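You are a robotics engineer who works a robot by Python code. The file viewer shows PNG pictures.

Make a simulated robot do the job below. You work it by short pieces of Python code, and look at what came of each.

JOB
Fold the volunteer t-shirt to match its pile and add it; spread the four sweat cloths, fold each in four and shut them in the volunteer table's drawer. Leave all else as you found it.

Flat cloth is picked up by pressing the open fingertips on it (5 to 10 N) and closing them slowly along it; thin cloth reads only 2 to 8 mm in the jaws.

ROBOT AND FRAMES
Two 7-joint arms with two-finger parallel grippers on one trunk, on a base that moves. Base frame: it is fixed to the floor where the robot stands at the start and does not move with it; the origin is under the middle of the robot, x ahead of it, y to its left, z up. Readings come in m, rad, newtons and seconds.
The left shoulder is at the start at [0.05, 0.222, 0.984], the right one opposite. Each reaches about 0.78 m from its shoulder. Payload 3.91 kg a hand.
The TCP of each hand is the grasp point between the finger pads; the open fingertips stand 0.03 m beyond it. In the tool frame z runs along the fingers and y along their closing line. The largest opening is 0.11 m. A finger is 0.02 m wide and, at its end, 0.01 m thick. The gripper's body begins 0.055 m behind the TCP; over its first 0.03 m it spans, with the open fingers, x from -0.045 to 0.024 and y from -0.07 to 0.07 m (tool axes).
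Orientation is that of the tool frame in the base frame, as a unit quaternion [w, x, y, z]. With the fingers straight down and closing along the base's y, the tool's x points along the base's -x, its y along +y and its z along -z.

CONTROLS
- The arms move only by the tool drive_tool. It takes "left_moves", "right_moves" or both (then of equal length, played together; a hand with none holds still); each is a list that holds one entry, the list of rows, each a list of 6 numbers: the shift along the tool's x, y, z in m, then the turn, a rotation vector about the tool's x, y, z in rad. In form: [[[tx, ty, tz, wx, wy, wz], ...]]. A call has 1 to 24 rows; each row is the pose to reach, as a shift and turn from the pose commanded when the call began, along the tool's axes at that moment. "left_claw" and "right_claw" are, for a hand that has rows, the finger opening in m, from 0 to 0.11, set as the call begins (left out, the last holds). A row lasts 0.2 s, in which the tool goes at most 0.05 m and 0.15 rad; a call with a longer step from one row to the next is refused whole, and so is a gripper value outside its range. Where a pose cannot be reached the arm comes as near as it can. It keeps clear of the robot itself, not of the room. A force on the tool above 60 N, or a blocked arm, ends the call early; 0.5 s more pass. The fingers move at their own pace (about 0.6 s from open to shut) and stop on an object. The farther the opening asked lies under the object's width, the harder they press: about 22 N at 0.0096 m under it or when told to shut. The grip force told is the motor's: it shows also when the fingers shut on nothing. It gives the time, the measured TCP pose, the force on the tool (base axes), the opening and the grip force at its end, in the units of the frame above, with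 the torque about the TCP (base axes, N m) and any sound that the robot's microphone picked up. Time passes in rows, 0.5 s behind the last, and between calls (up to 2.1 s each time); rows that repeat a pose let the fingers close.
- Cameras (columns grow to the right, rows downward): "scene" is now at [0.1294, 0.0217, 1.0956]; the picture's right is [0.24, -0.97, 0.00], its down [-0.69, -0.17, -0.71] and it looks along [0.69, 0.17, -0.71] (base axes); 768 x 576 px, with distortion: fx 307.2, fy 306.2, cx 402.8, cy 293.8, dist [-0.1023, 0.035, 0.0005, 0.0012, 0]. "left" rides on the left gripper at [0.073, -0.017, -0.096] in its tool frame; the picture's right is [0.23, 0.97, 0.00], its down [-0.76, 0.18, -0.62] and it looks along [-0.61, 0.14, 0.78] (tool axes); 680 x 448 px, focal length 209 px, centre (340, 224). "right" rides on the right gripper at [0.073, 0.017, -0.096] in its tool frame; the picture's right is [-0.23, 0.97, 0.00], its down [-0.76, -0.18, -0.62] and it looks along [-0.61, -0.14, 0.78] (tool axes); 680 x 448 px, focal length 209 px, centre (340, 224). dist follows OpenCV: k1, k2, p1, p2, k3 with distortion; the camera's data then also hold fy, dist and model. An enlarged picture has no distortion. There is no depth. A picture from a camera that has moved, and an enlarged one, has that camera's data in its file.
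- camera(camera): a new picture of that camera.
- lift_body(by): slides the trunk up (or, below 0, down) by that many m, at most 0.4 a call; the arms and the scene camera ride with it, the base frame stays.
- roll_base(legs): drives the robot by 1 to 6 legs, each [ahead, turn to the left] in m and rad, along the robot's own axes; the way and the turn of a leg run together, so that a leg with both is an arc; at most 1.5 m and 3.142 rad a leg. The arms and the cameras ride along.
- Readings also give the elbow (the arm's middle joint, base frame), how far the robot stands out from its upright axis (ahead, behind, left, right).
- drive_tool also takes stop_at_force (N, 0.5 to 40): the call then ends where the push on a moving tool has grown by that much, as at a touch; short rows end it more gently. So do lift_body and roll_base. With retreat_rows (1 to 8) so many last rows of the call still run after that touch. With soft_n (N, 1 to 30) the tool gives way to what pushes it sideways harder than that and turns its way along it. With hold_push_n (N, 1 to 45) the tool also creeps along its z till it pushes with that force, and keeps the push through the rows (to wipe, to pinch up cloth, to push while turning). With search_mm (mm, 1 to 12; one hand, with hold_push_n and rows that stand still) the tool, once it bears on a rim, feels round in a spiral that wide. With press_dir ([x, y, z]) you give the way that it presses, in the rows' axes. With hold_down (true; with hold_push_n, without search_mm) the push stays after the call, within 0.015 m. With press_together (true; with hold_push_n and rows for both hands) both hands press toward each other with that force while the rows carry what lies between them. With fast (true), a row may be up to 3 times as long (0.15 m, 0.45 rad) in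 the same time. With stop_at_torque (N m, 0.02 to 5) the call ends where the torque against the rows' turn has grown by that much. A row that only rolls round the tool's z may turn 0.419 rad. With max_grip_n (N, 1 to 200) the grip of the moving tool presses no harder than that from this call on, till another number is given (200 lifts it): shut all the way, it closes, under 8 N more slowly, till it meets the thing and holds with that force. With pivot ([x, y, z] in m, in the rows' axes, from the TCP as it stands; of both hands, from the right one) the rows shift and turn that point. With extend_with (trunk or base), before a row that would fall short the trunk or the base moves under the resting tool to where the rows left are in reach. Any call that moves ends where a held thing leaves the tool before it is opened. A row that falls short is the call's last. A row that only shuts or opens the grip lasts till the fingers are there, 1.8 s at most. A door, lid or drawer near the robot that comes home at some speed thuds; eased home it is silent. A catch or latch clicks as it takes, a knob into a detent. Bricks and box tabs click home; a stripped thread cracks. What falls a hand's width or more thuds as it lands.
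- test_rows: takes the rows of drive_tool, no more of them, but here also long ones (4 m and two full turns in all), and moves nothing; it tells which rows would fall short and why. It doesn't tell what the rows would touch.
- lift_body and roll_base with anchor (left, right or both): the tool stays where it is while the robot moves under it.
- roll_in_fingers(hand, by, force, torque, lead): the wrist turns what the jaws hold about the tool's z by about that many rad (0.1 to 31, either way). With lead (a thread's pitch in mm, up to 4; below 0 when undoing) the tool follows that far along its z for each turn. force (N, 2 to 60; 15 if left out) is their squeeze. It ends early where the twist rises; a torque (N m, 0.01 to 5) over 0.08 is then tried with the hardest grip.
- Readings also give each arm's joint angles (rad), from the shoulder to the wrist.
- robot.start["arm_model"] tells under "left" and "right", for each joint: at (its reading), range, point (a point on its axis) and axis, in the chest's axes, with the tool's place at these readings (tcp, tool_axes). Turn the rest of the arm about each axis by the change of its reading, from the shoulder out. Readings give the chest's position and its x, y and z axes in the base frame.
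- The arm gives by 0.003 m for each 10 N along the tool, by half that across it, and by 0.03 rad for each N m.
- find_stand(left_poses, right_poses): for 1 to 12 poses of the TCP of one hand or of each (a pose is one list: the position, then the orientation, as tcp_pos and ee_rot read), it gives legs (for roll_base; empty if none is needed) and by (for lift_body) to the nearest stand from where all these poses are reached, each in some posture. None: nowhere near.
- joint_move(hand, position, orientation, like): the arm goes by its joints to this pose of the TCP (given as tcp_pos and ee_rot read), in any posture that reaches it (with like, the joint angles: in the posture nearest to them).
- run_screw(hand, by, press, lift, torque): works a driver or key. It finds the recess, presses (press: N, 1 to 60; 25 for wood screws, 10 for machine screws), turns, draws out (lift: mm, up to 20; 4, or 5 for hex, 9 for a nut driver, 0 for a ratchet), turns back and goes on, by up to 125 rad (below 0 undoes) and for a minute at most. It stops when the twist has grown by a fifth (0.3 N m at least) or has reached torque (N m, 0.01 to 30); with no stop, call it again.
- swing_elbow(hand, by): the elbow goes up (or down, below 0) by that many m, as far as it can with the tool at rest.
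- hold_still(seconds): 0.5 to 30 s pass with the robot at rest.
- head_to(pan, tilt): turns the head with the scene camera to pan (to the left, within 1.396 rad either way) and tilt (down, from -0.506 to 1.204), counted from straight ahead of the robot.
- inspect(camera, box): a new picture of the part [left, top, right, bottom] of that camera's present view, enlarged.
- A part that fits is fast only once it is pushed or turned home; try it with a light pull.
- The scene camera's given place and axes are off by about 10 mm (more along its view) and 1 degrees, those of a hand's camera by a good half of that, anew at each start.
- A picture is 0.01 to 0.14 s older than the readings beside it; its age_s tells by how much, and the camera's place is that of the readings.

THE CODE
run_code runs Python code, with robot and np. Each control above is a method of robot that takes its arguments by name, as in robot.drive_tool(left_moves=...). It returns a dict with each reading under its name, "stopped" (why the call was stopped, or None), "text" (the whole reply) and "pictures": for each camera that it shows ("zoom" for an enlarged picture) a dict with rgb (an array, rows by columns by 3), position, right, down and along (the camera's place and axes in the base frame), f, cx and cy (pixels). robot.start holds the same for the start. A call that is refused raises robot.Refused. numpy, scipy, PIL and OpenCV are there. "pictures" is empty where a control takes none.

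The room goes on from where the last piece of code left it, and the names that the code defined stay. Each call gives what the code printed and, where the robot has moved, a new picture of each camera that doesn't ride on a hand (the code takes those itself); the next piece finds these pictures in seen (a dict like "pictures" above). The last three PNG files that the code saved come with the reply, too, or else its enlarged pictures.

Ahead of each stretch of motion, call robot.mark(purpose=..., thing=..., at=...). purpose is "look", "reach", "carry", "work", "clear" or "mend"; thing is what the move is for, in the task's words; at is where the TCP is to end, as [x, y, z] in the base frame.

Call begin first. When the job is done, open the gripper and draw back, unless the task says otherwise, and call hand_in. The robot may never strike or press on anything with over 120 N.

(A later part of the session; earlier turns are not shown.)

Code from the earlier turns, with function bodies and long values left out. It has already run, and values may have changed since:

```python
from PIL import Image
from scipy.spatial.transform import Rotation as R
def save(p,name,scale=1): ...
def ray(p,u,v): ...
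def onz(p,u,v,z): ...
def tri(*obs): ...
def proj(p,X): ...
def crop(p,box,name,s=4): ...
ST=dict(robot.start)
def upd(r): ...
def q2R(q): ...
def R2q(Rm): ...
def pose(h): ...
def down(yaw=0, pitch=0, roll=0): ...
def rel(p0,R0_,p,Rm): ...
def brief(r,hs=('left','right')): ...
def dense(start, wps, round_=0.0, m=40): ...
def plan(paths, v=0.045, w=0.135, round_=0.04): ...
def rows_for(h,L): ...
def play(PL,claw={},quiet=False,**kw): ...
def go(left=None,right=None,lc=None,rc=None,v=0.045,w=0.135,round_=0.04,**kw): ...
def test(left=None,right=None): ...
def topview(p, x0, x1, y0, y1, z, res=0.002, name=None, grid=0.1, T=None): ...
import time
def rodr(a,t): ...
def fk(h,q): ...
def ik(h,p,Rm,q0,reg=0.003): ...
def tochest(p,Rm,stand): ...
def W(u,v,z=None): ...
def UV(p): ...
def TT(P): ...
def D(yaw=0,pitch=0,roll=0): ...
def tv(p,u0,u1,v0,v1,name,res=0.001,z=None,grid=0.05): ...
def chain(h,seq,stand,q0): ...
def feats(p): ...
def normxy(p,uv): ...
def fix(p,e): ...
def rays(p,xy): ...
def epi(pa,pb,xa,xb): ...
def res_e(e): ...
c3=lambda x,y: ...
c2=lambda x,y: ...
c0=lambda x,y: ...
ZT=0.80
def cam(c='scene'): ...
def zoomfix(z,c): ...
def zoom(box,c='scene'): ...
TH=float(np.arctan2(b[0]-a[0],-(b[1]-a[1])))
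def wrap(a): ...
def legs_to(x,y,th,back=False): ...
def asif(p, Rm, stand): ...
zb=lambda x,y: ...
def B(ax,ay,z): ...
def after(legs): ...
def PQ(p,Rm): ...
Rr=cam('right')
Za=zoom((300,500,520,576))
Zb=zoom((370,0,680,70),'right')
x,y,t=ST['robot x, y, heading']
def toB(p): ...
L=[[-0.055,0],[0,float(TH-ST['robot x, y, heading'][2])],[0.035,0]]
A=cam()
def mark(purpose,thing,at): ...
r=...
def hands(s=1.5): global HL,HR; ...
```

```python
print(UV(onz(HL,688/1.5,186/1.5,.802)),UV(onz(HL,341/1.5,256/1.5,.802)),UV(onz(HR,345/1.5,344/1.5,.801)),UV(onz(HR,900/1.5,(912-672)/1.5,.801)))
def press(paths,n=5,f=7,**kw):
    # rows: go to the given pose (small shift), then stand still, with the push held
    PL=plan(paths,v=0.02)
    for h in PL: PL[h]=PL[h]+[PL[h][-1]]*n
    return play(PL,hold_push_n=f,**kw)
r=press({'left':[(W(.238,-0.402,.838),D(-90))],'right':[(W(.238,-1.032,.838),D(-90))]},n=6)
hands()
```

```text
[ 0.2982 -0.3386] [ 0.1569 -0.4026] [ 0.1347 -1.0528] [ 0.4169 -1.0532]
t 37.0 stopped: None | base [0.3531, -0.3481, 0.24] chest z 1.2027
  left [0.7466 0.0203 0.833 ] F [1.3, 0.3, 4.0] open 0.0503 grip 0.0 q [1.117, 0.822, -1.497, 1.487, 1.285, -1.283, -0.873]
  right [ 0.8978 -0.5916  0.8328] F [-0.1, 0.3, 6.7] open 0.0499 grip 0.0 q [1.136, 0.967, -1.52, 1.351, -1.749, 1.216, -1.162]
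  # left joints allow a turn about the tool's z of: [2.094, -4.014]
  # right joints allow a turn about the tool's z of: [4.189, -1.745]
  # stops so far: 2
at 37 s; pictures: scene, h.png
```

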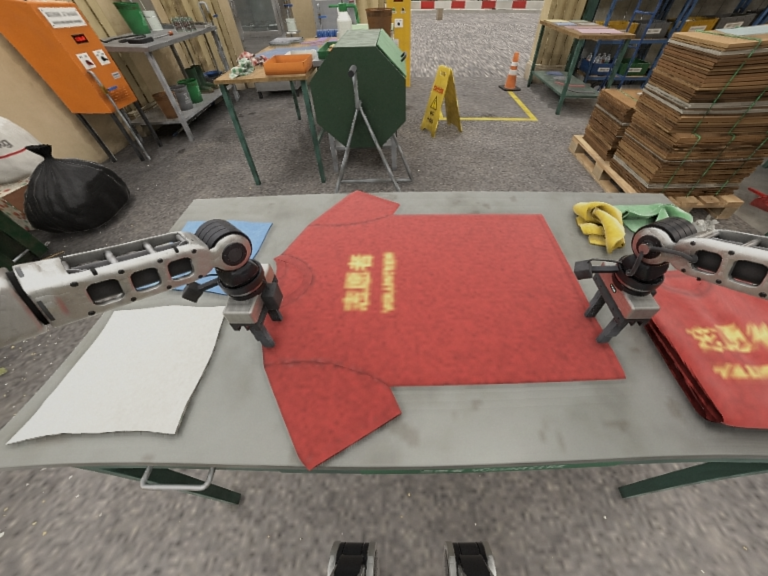

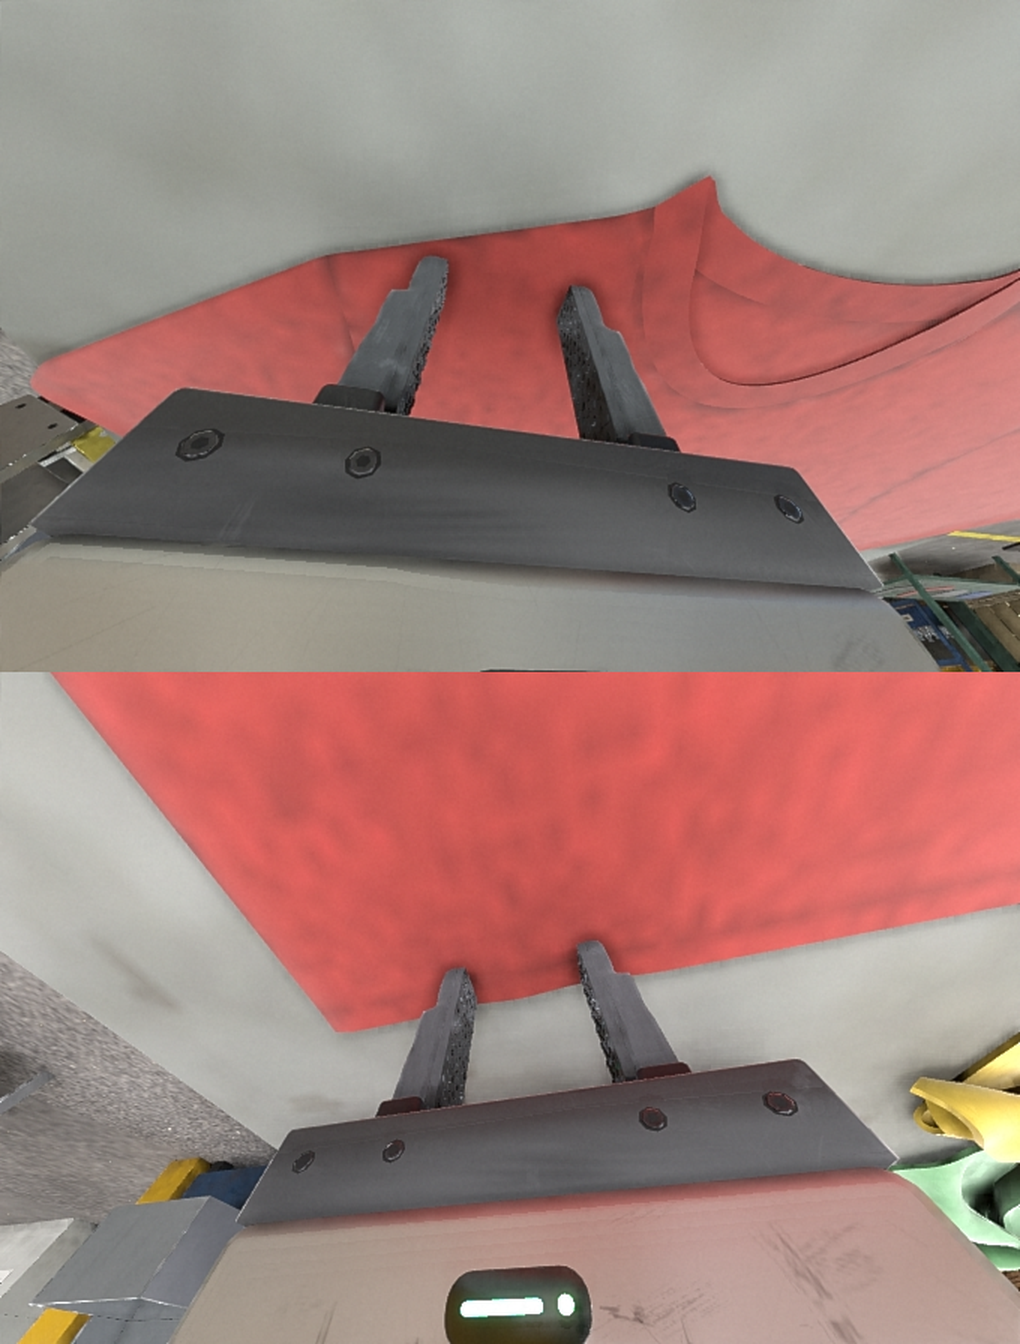

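```python
def still(hs,n,claw={},quiet=False,**kw):
    a={h+'_moves':[[[0.0]*6]*n] for h in hs}
    for h,c in claw.items(): a[h+'_claw']=c
    r=upd(robot.drive_tool(**a,**kw))
    if not quiet: brief(r,hs)
    return r
BOTH=('left','right')
r=still(BOTH,3,hold_push_n=8)
t0=time.time()
r=still(BOTH,7,{'left':0.0,'right':0.0},hold_push_n=8,max_grip_n=22);print(time.time()-t0)
hands()
```

```text
t 37.8 stopped: None | base [0.353, -0.3481, 0.24] chest z 1.2028
  left [0.747  0.0205 0.8323] F [0.7, 0.7, 6.2] open 0.0503 grip 0.1 q [1.115, 0.82, -1.497, 1.482, 1.283, -1.279, -0.874]
  right [ 0.8979 -0.5916  0.8327] F [-1.2, 0.1, 7.8] open 0.0499 grip 0.1 q [1.134, 0.965, -1.522, 1.349, -1.751, 1.213, -1.162]
  # left joints allow a turn about the tool's z of: [2.094, -4.014]
  # right joints allow a turn about the tool's z of: [4.189, -1.745]
  # stops so far: 2
t 41.0 stopped: None | base [0.3531, -0.3481, 0.24] chest z 1.2027
  left [0.7478 0.0198 0.8323] F [1.1, -0.3, 6.7] open 0.0043 grip 22.5 q [1.115, 0.817, -1.496, 1.482, 1.279, -1.283, -0.874]
  right [ 0.8978 -0.5909  0.8327] F [1.0, 1.1, 7.8] open 0.0047 grip 21.8 q [1.134, 0.967, -1.518, 1.354, -1.752, 1.211, -1.157]
  # left joints allow a turn about the tool's z of: [2.094, -4.014]
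  # right joints allow a turn about the tool's z of: [4.189, -1.745]
  # stops so far: 2
101.19077253341675
at 41 s; pictures: scene, h.png
```

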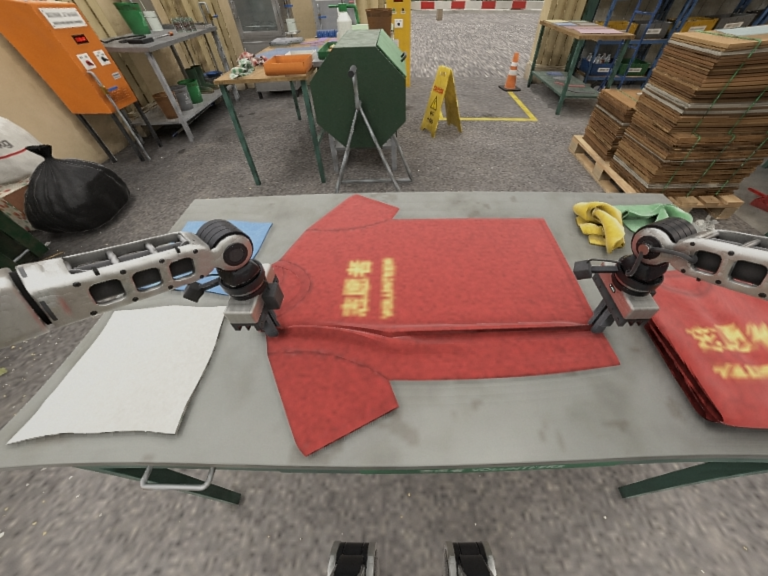

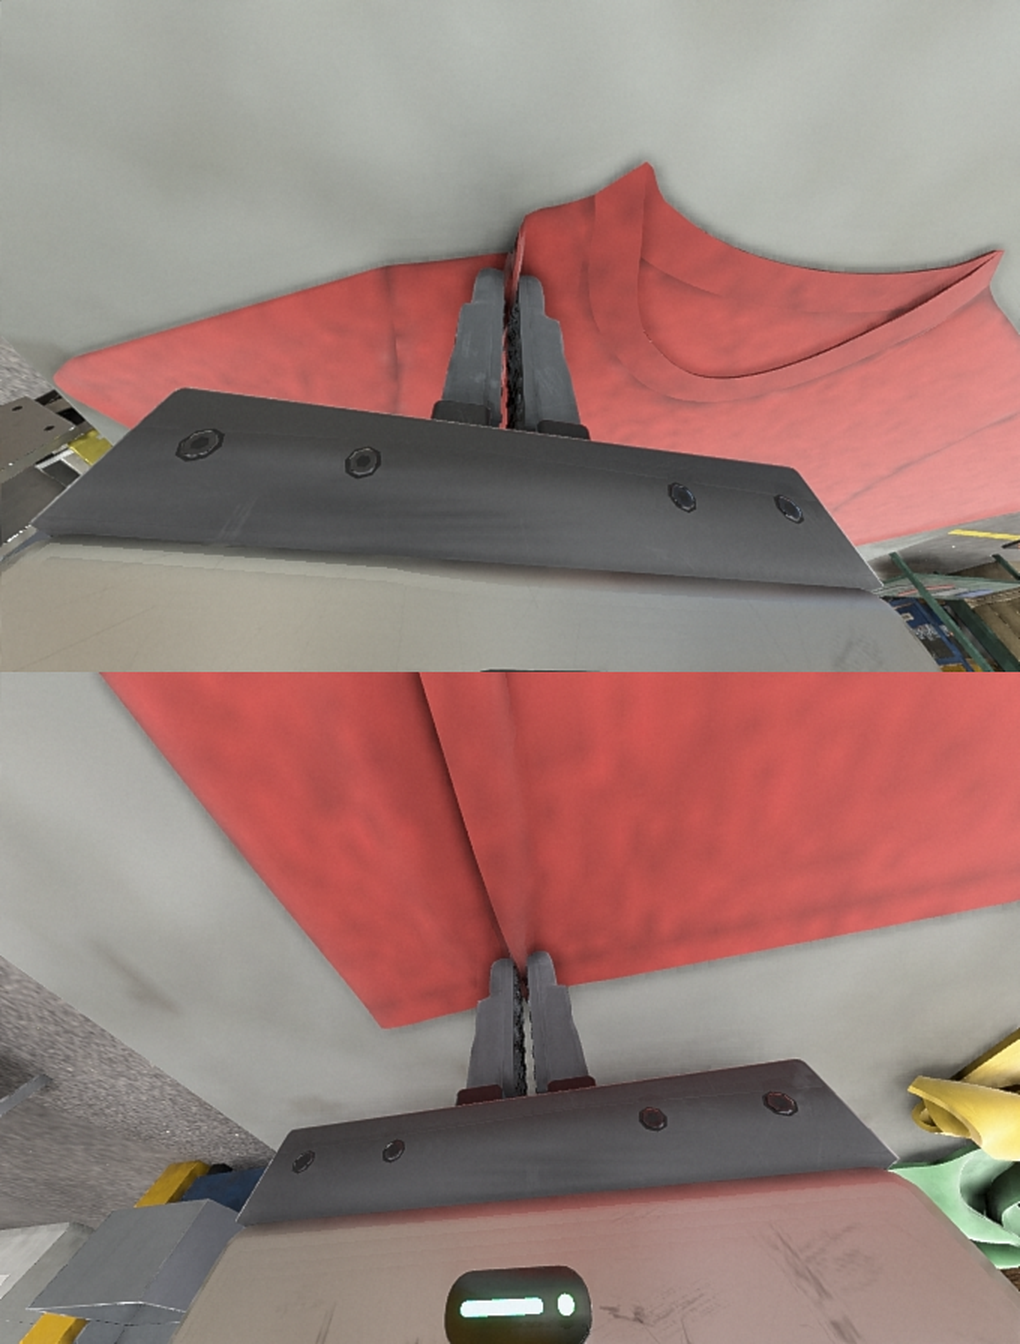

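```python
def TL(yaw,fu=0,fv=0):
    # fingers down, turned by yaw, then the tips leaned by fu towards +u and fv towards +v (degrees)
    Rz=R.from_euler('z',TH)
    return Rz*R.from_rotvec(np.radians([fv,-fu,0]))*Rz.inv()*D(yaw)
def tip(u,v,h,Rm):
    # TCP pose that has the closed fingertips at (u,v), h over the table
    return (W(u,v,ZT+h)-Rm.apply([0,0,0.03]),Rm)
vl,vr=-0.400,-1.035
lift=lambda v:[tip(.245,v,.06,TL(-90)),tip(.30,v,.20,TL(-90)),tip(.32,v,.245,TL(-90))]
lay=lambda v:[tip(.28,v,.19,TL(-90,5)),tip(.17,v,.085,TL(-90,15)),tip(.05,v,.014,TL(-90,30))]
print(test(left=lift(vl)+lay(vl),right=lift(vr)+lay(vr)))
mark('work','volunteer t-shirt',lift(vl)[-1][0])
r=go(left=lift(vl),right=lift(vr),v=0.03)
hands();save(zoom((200,100,680,460)),'a.png',1.6)
```

```text
every row is in reach
t 43.3 stopped: None | base [0.353, -0.3481, 0.24] chest z 1.2021
  left [0.8263 0.0425 1.0715] F [-1.5, -1.8, -1.9] open 0.0043 grip 21.7 q [1.564, 0.66, -1.342, 1.189, 1.48, -1.78, -1.042]
  right [ 0.9789 -0.5749  1.0707] F [-0.5, 3.1, -1.5] open 0.0047 grip 22.0 q [1.592, 0.773, -1.382, 1.018, -1.665, 1.759, -1.344]
  # left joints allow a turn about the tool's z of: [1.92, -4.014]
  # right joints allow a turn about the tool's z of: [4.363, -1.571]
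  # stops so far: 2
at 45 s; pictures: scene, h.png, a.png
```

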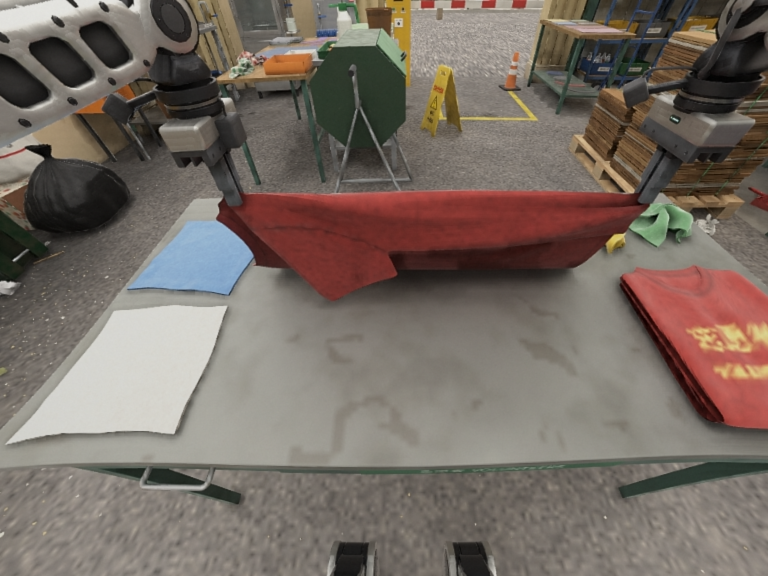

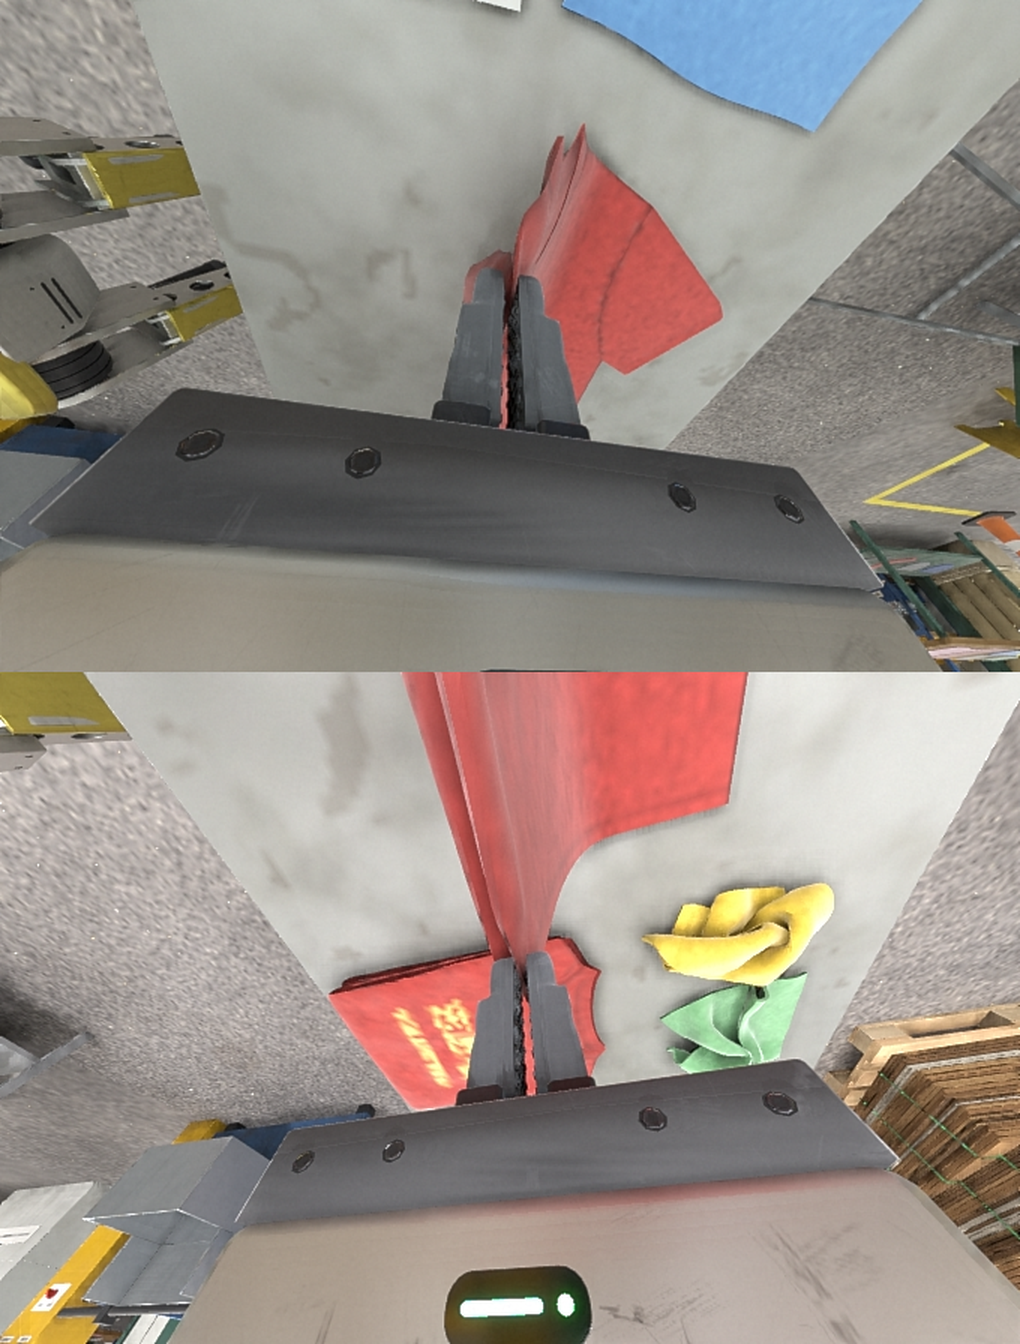

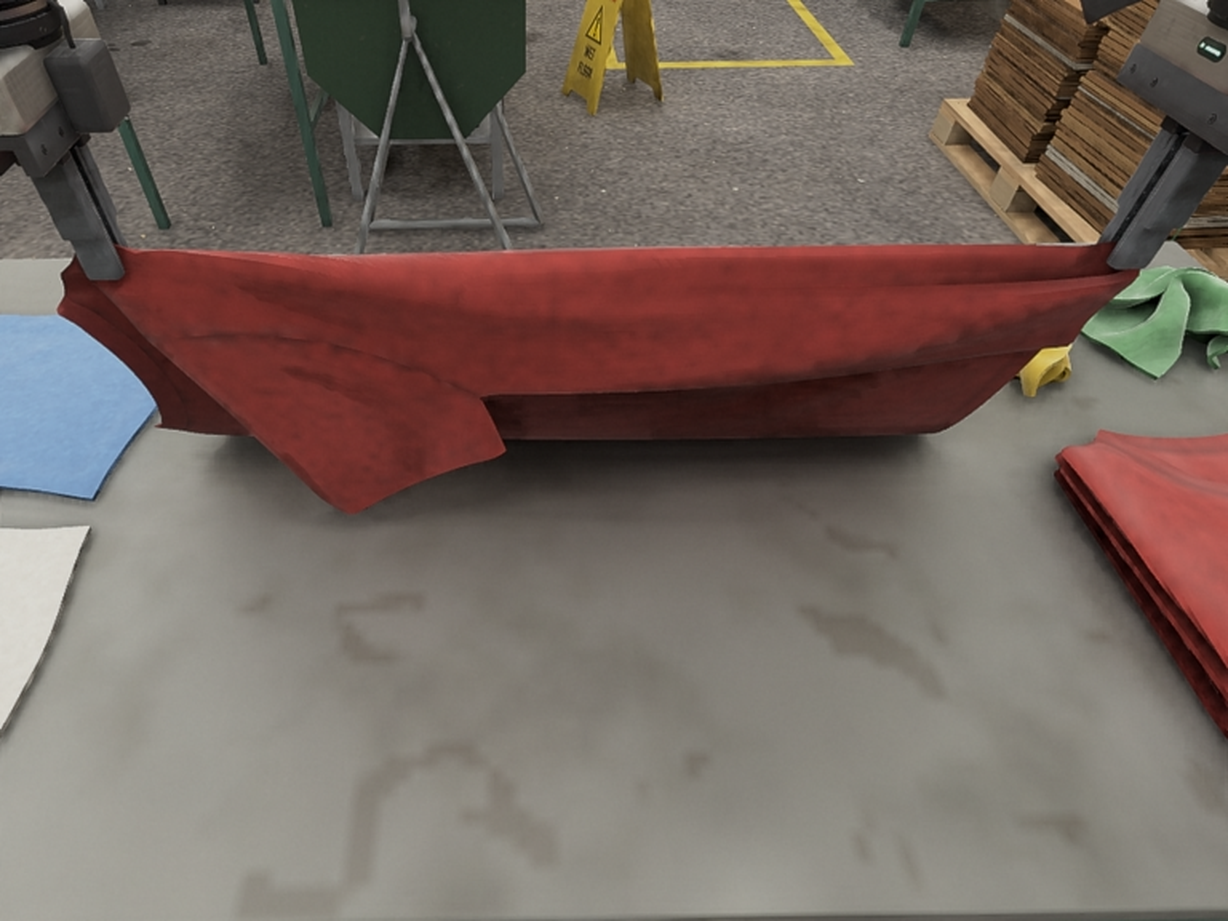

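```python
mark('work','volunteer t-shirt',lay(vl)[-1][0])
r=go(left=lay(vl),right=lay(vr),v=0.025)
hands();A=cam();tv(A,-0.1,0.7,-1.2,-0.25,'a.png',0.0008)
```

```text
t 48.7 stopped: None | base [0.3531, -0.3481, 0.24] chest z 1.2018
  left [ 0.549  -0.027   0.8399] F [1.1, -1.0, 3.3] open 0.0043 grip 22.0 q [0.716, 1.367, -1.747, 2.454, 0.023, -1.082, 0.031]
  right [ 0.7018 -0.6432  0.841 ] F [1.2, 2.0, 0.2] open 0.0043 grip 22.0 q [1.649, 1.792, -2.543, 2.297, -2.864, 0.644, -0.417]
  # left joints allow a turn about the tool's z of: [3.142, -3.142]
  # right joints allow a turn about the tool's z of: [0.0, 0.0]
  # stops so far: 2
at 49 s; pictures: scene, h.png, a.png
```

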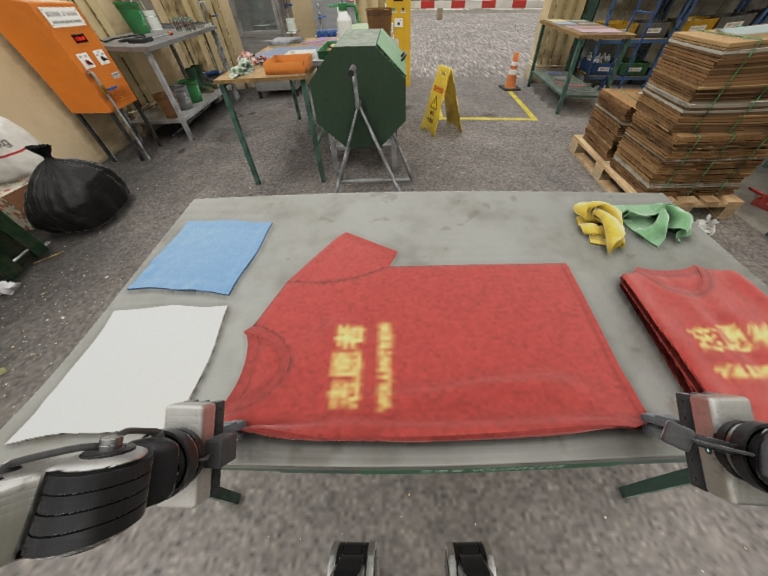

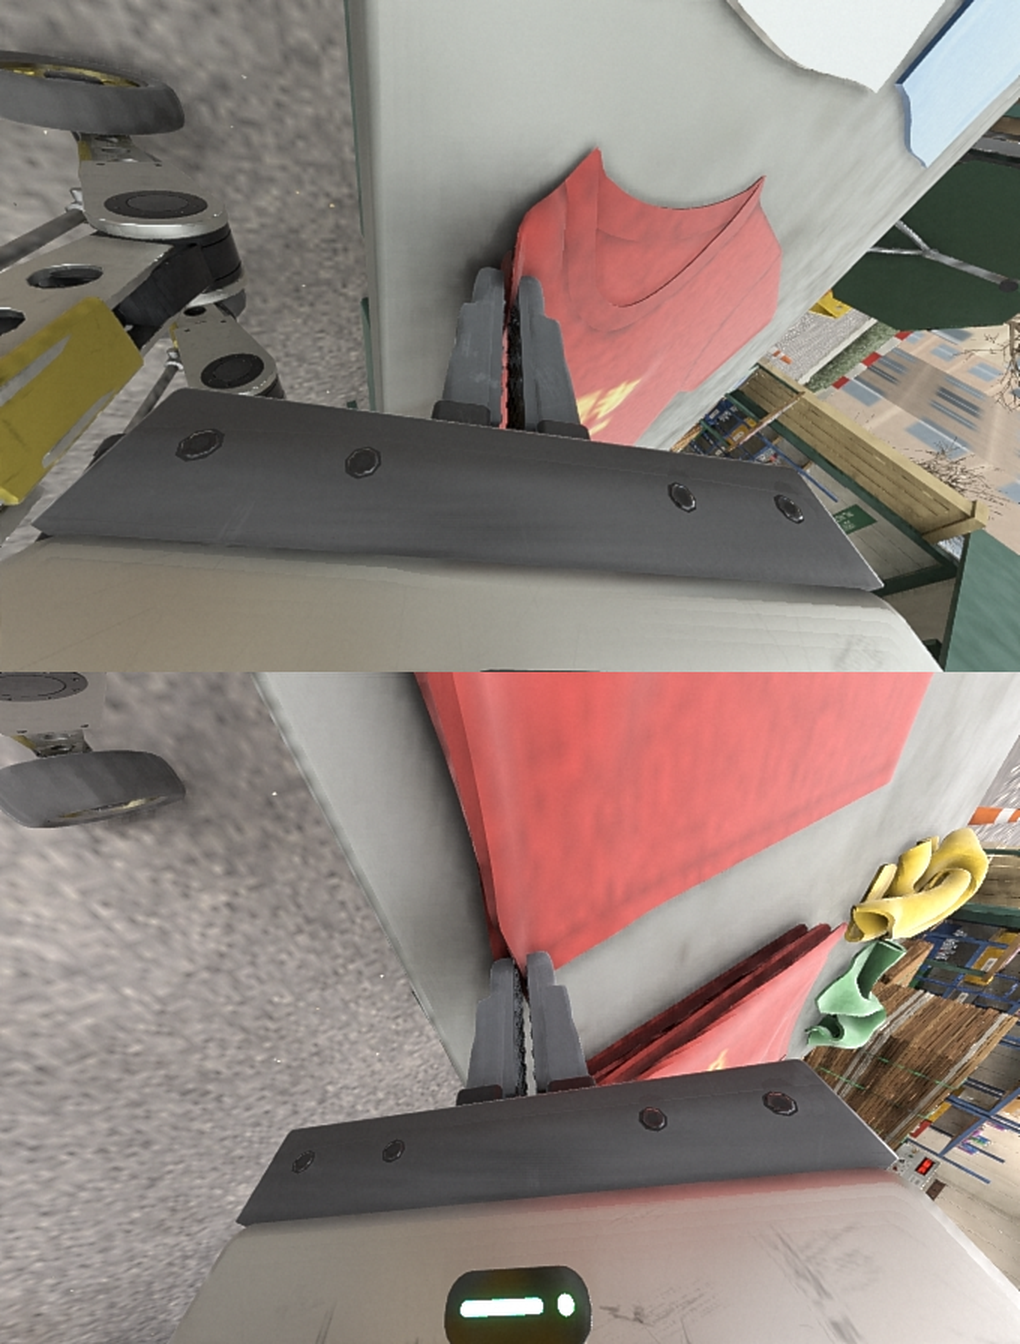

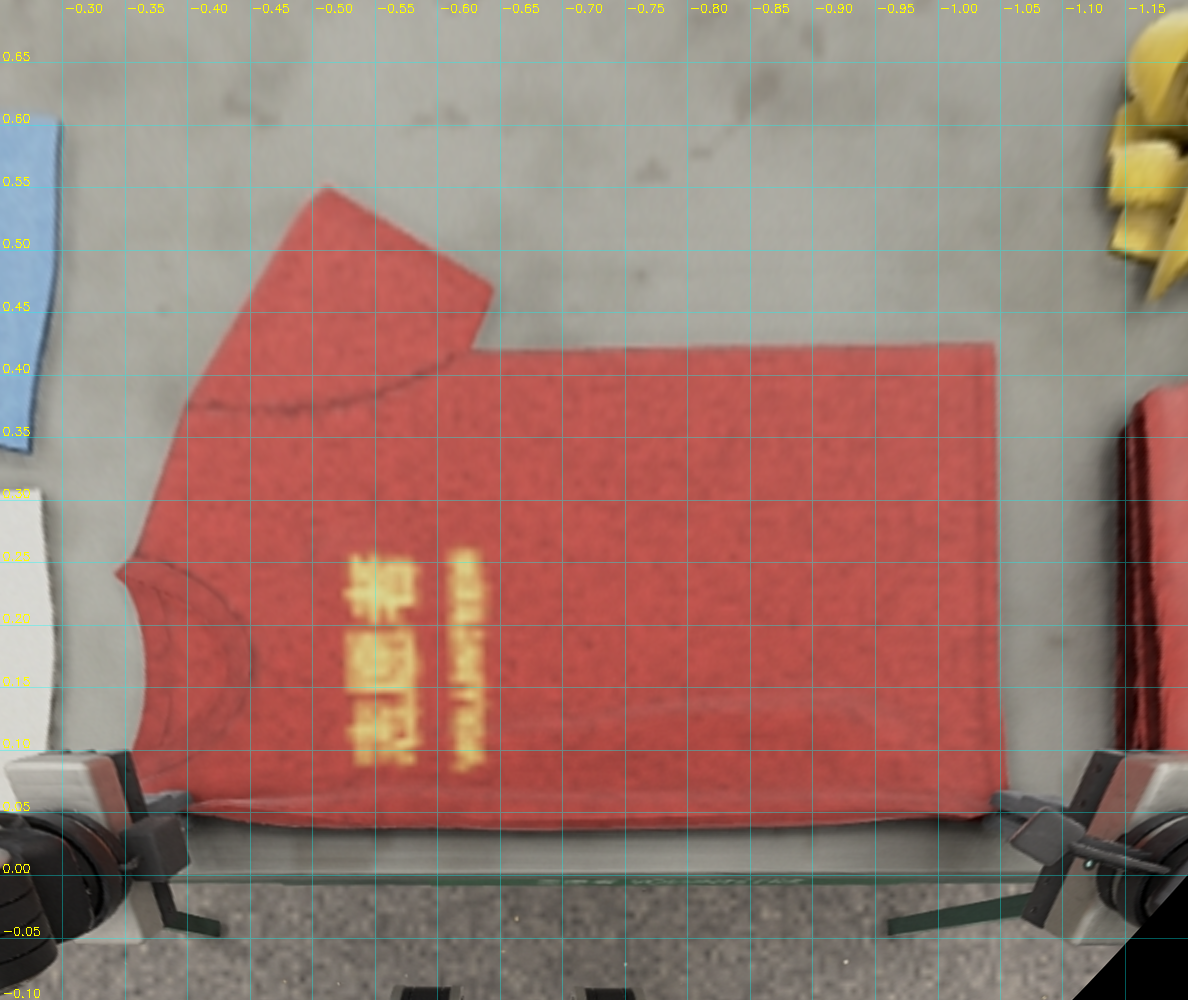

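```python
def release(paths,claw,n=2,v=0.04,**kw):
    PL=plan(paths,v=v)
    for h in PL: PL[h]=[pose(h)]*n+PL[h]
    return play(PL,{h:claw for h in PL},**kw)
up=lambda v:[tip(.032,v,.055,TL(-90,28)),tip(.10,v,.12,TL(-90,12)),tip(.2,v,.12,TL(-90,0))]
print(test(left=up(vl),right=up(vr)))
mark('clear','volunteer t-shirt',up(vl)[-1][0])
r=release({'left':up(vl),'right':up(vr)},0.026)
hands();A=cam();tv(A,-0.1,0.7,-1.2,-0.25,'a.png',0.0008)
```

```text
left hand would fall short: row 1, 2 (row 1: joint 4 at its end (1 is at the shoulder); short by 0.029 m and 0.017 rad; another posture of the arm reaches the last pose; with extend_with the robot looks for a place from which the rows are in reach)
t 50.2 stopped: None | base [0.353, -0.3481, 0.24] chest z 1.2018
  left [ 0.5443 -0.0272  0.8561] F [0.3, -0.2, 1.8] open 0.0261 grip 0.0 q [0.737, 1.408, -1.73, 2.513, 0.079, -1.101, -0.003]
  right [ 0.69   -0.6449  0.8714] F [2.5, 2.0, -1.1] open 0.0265 grip 0.1 q [1.538, 1.908, -2.339, 2.4, -2.677, 0.703, -0.607]
  # left hand out of reach, approached as far as the arm can: row 3 (row 3: joint 4 at its end (1 is at the shoulder); short by 0.018 m and 0.017 rad)
  # left joints allow a turn about the tool's z of: [3.142, -2.967]
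  # right joints allow a turn about the tool's z of: [3.84, -2.618]
  # stops so far: 2
at 50 s; pictures: scene, h.png, a.png
```

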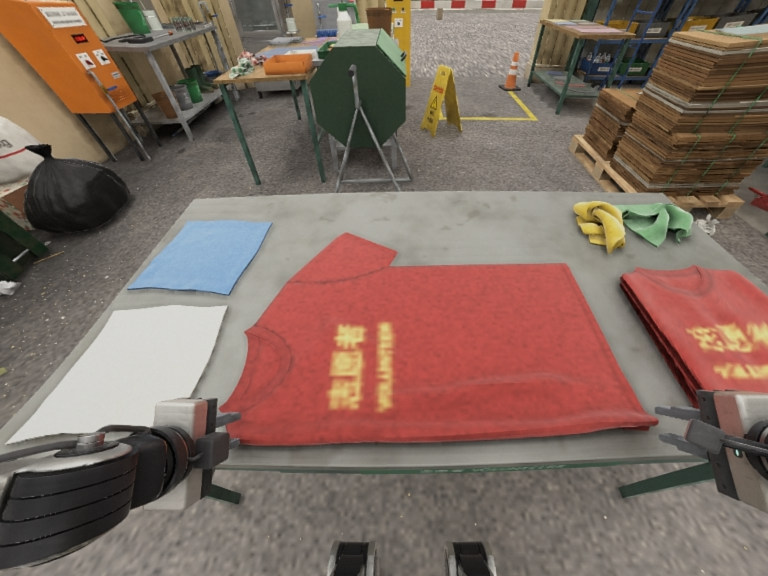

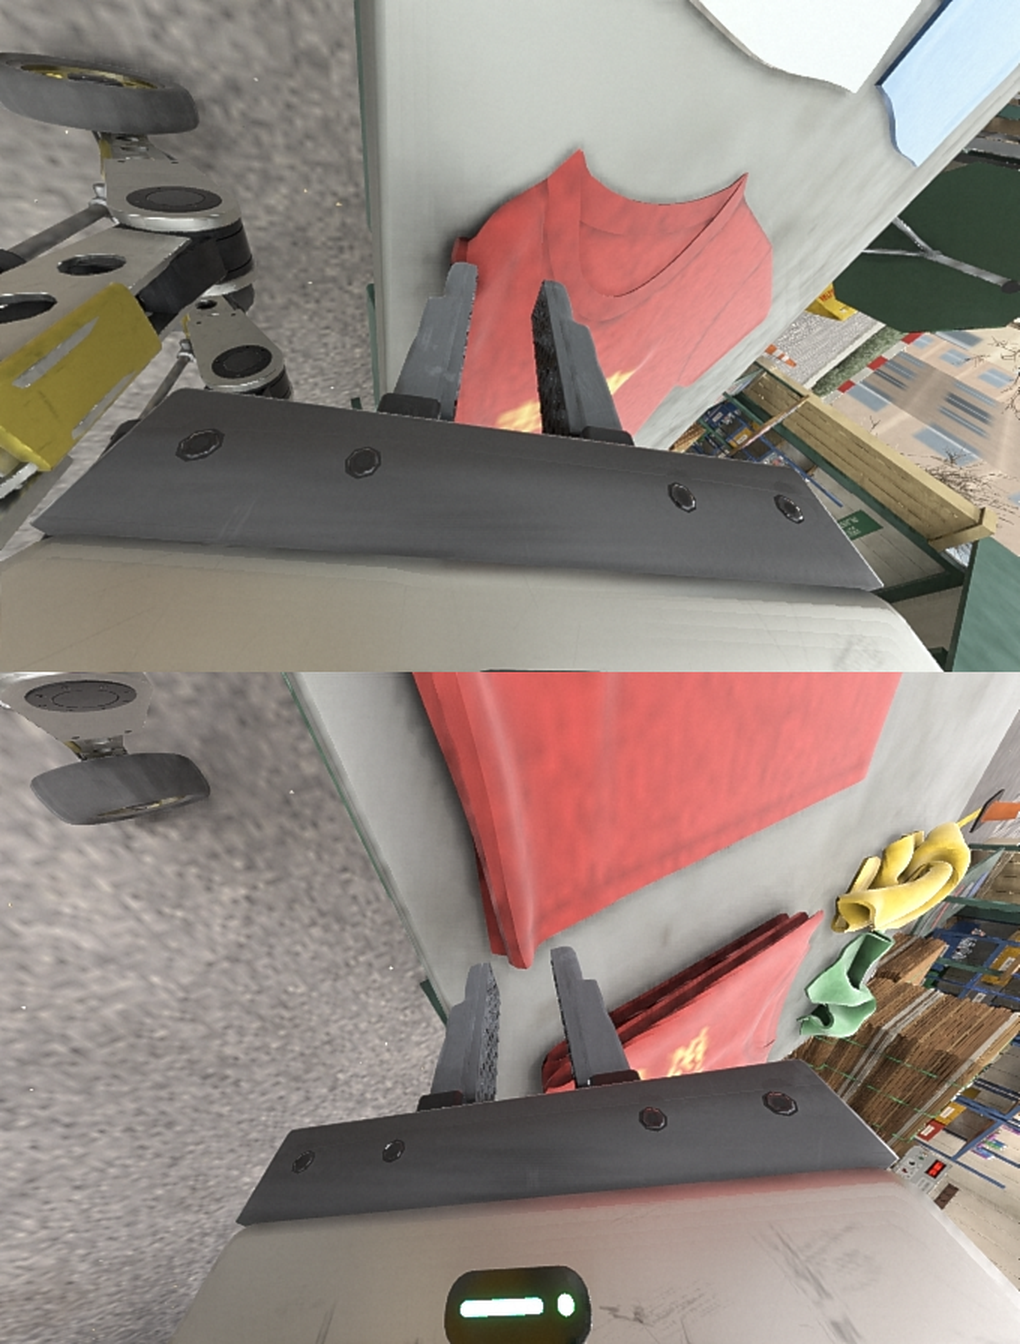

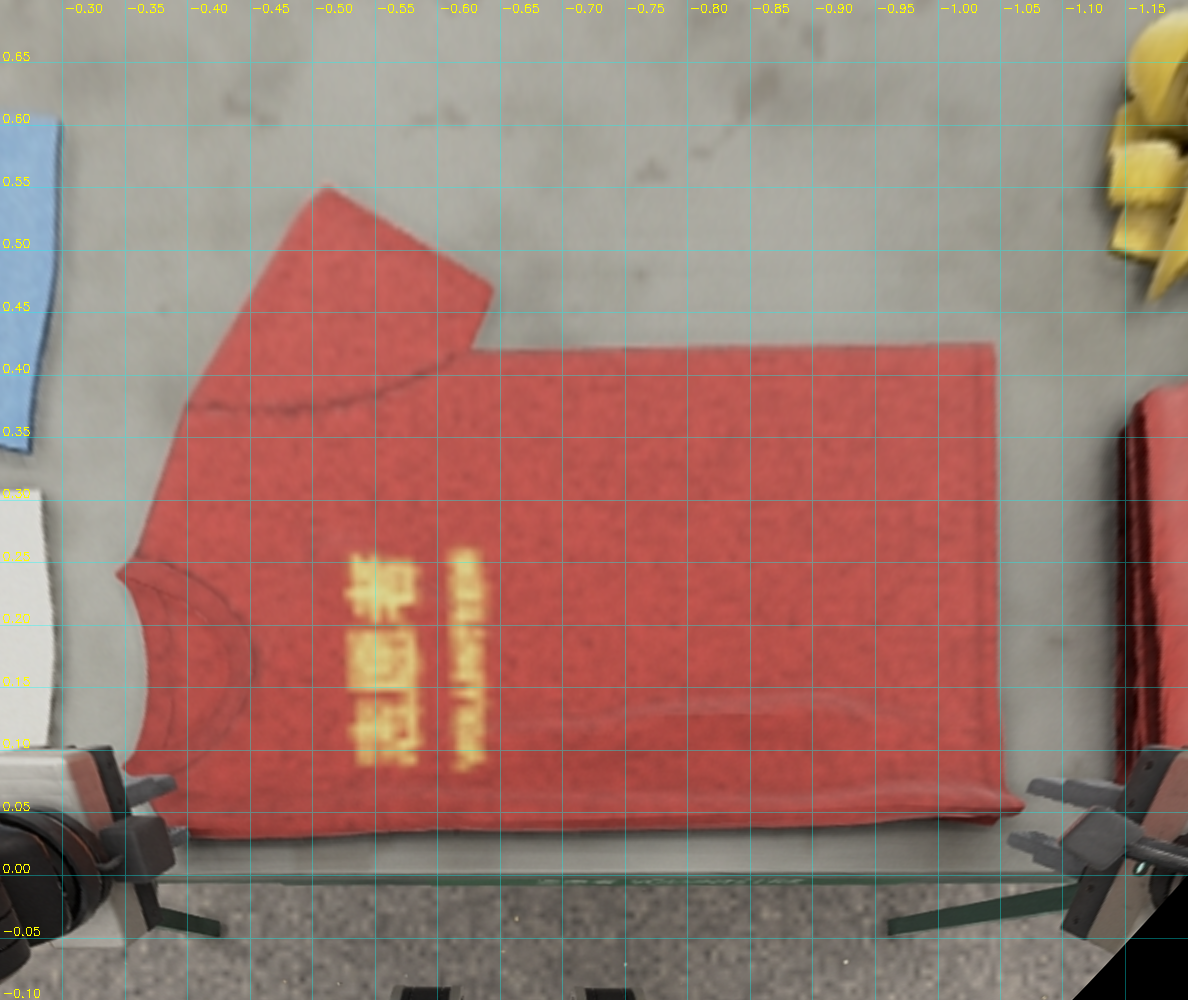

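```python
def ok(PL):
    for h,L in PL.items():
        idx=np.unique(np.linspace(0,len(L)-1,min(24,len(L))).round().astype(int))
        t=robot.test_rows(**{h+'_moves':[rows_for(h,[L[i] for i in idx])]})['text']
        if 'every row is in reach' not in t: raise RuntimeError(t)
_play=play
def play(PL,claw={},quiet=False,check=True,**kw):
    if check: ok(PL)
    r=_play(PL,claw,True,**kw)
    if not quiet: brief(r,tuple(PL))
    return r
def brief(r,hs=('left','right')):
    print('t',r.get('clock'),'stopped:',r.get('stopped'), '| base',after([]),'chest z',r.get('chest position',[0,0,0])[2])
    for h in hs:
        p,Rm=np.array(r[h+'_tcp_pos']),q2R(r[h+'_ee_rot']);t=p+Rm.apply([0,0,.03])
        print(' ',h,'tip',UV(t),'h %.4f'%(t[2]-ZT),'F',r[h+'_ft_force'],'open',r[h+'_opening'],'grip',r[h+'_gripper_force'],'q',np.round(r[h+'_joint angles'],2).tolist())
    known=('clock','left_','right_','trunk travel','robot x','stands out','chest ','head pan','at ','left joints allow','right joints allow','stops so far')
    for l in r['text'].split('\n'):
        if not l.startswith(known): print('  #',l)
pl,pr=(.313,-0.402),(.320,-1.027)
path=lambda p:[tip(.09,p[1],.075,TL(-90,18)),tip(p[0]-.02,p[1],.07,TL(-90)),tip(*p,.012,TL(-90))]
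mark('reach','volunteer t-shirt',path(pl)[-1][0])
r=go(left=path(pl),right=path(pr),lc=0.05,rc=0.05)
hands()
```

```text
t 52.8 stopped: None | base [-0.2326 -0.6654 -0.0018] chest z 1.2026
  left tip [ 0.3133 -0.4021] h 0.0123 F [1.0, 0.4, 1.2] open 0.0503 grip 0.0 q [1.17, 0.6, -1.44, 1.07, 1.33, -1.33, -1.09]
  right tip [ 0.3207 -1.0266] h 0.0126 F [0.4, 1.6, 0.8] open 0.0503 grip 0.0 q [1.37, 0.65, -1.87, 0.85, -1.41, 1.15, -1.39]
at 53 s; pictures: scene, h.png
```

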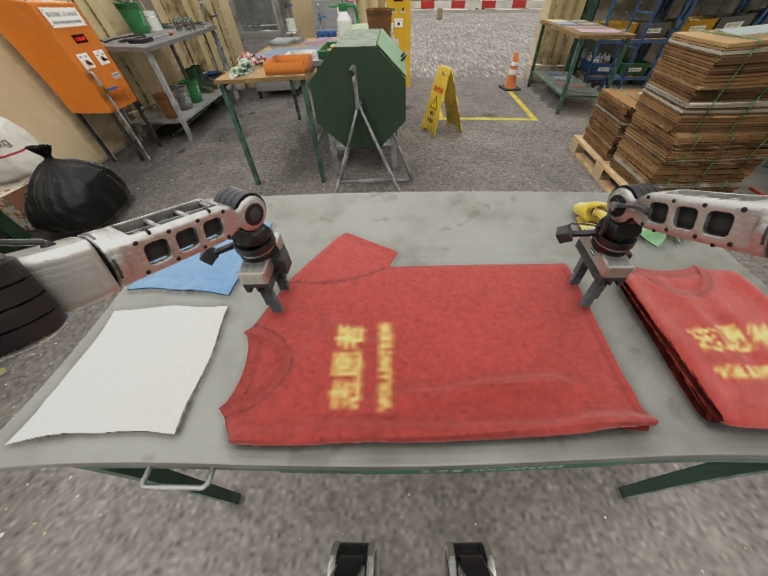

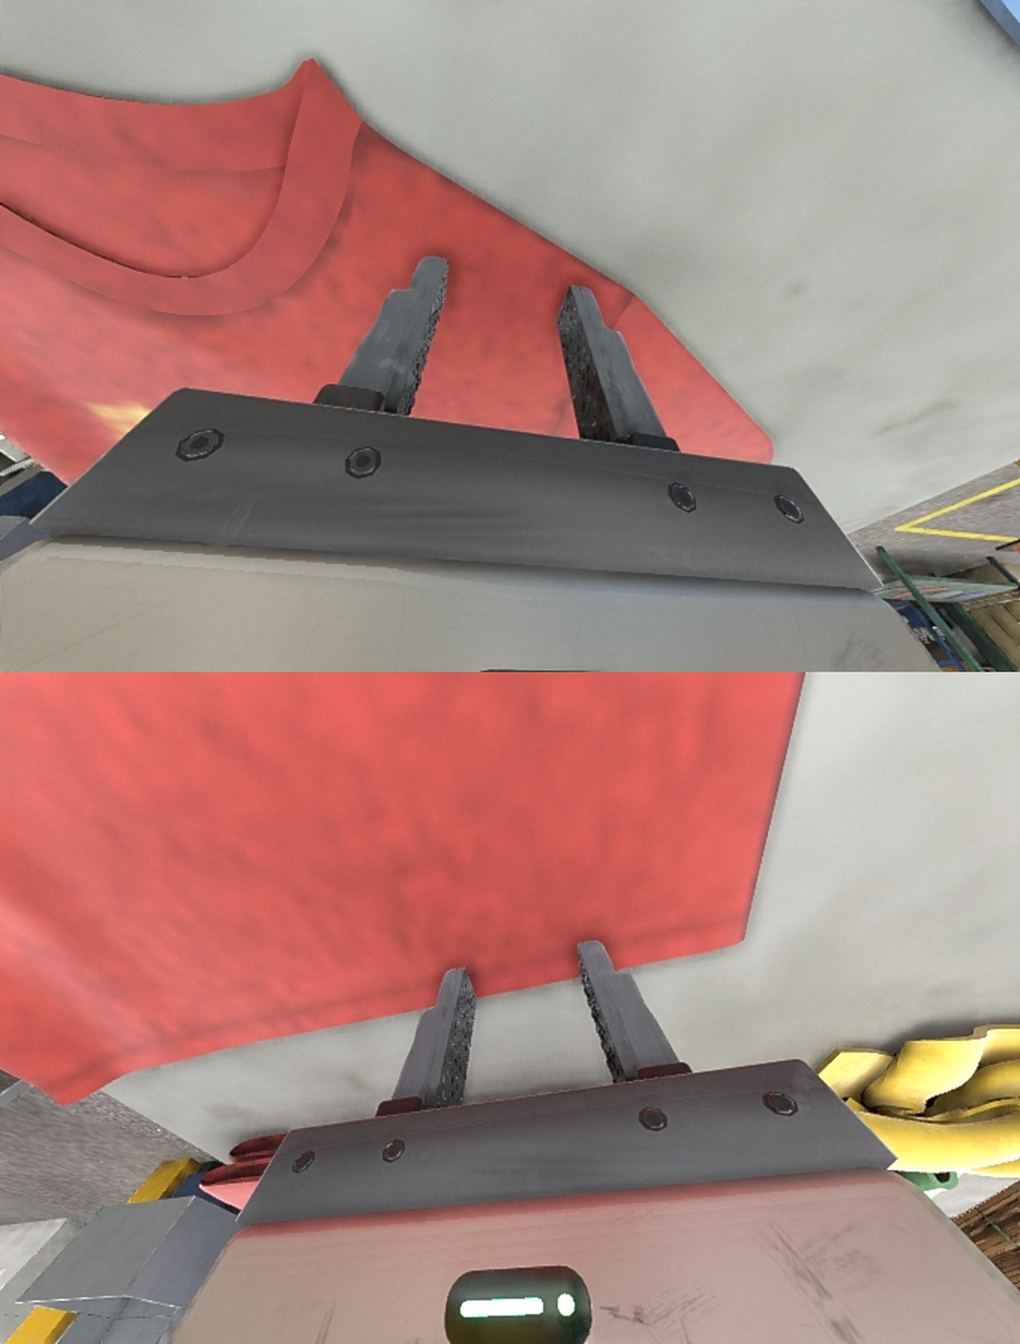

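```python
r=press({'left':[tip(*pl,.005,TL(-90))],'right':[tip(*pr,.005,TL(-90))]},n=6,f=8)
r=still(BOTH,6,{'left':0.0,'right':0.0},hold_push_n=8,max_grip_n=22)
hands();A=cam();tv(A,-0.1,0.7,-1.2,-0.25,'a.png',0.0008)
```

```text
t 54.4 stopped: None | base [-0.2325 -0.6654 -0.0018] chest z 1.2027
  left tip [ 0.3123 -0.4026] h 0.0021 F [0.3, 2.3, 6.9] open 0.0503 grip 0.0 q [1.16, 0.59, -1.44, 1.04, 1.32, -1.31, -1.1]
  right tip [ 0.3204 -1.0271] h 0.0032 F [0.0, 2.4, 7.6] open 0.0503 grip 0.1 q [1.34, 0.64, -1.86, 0.81, -1.4, 1.14, -1.42]
t 60.9 stopped: None | base [-0.2325 -0.6654 -0.0018] chest z 1.2026
  left tip [ 0.3125 -0.403 ] h 0.0021 F [-2.1, 0.5, 9.0] open 0.0066 grip 12.8 q [1.15, 0.59, -1.43, 1.04, 1.32, -1.31, -1.11]
  right tip [ 0.3209 -1.0266] h 0.0032 F [0.4, 4.4, 7.6] open 0.0047 grip 7.2 q [1.34, 0.64, -1.86, 0.81, -1.41, 1.13, -1.42]
at 61 s; pictures: scene, h.png, a.png
```

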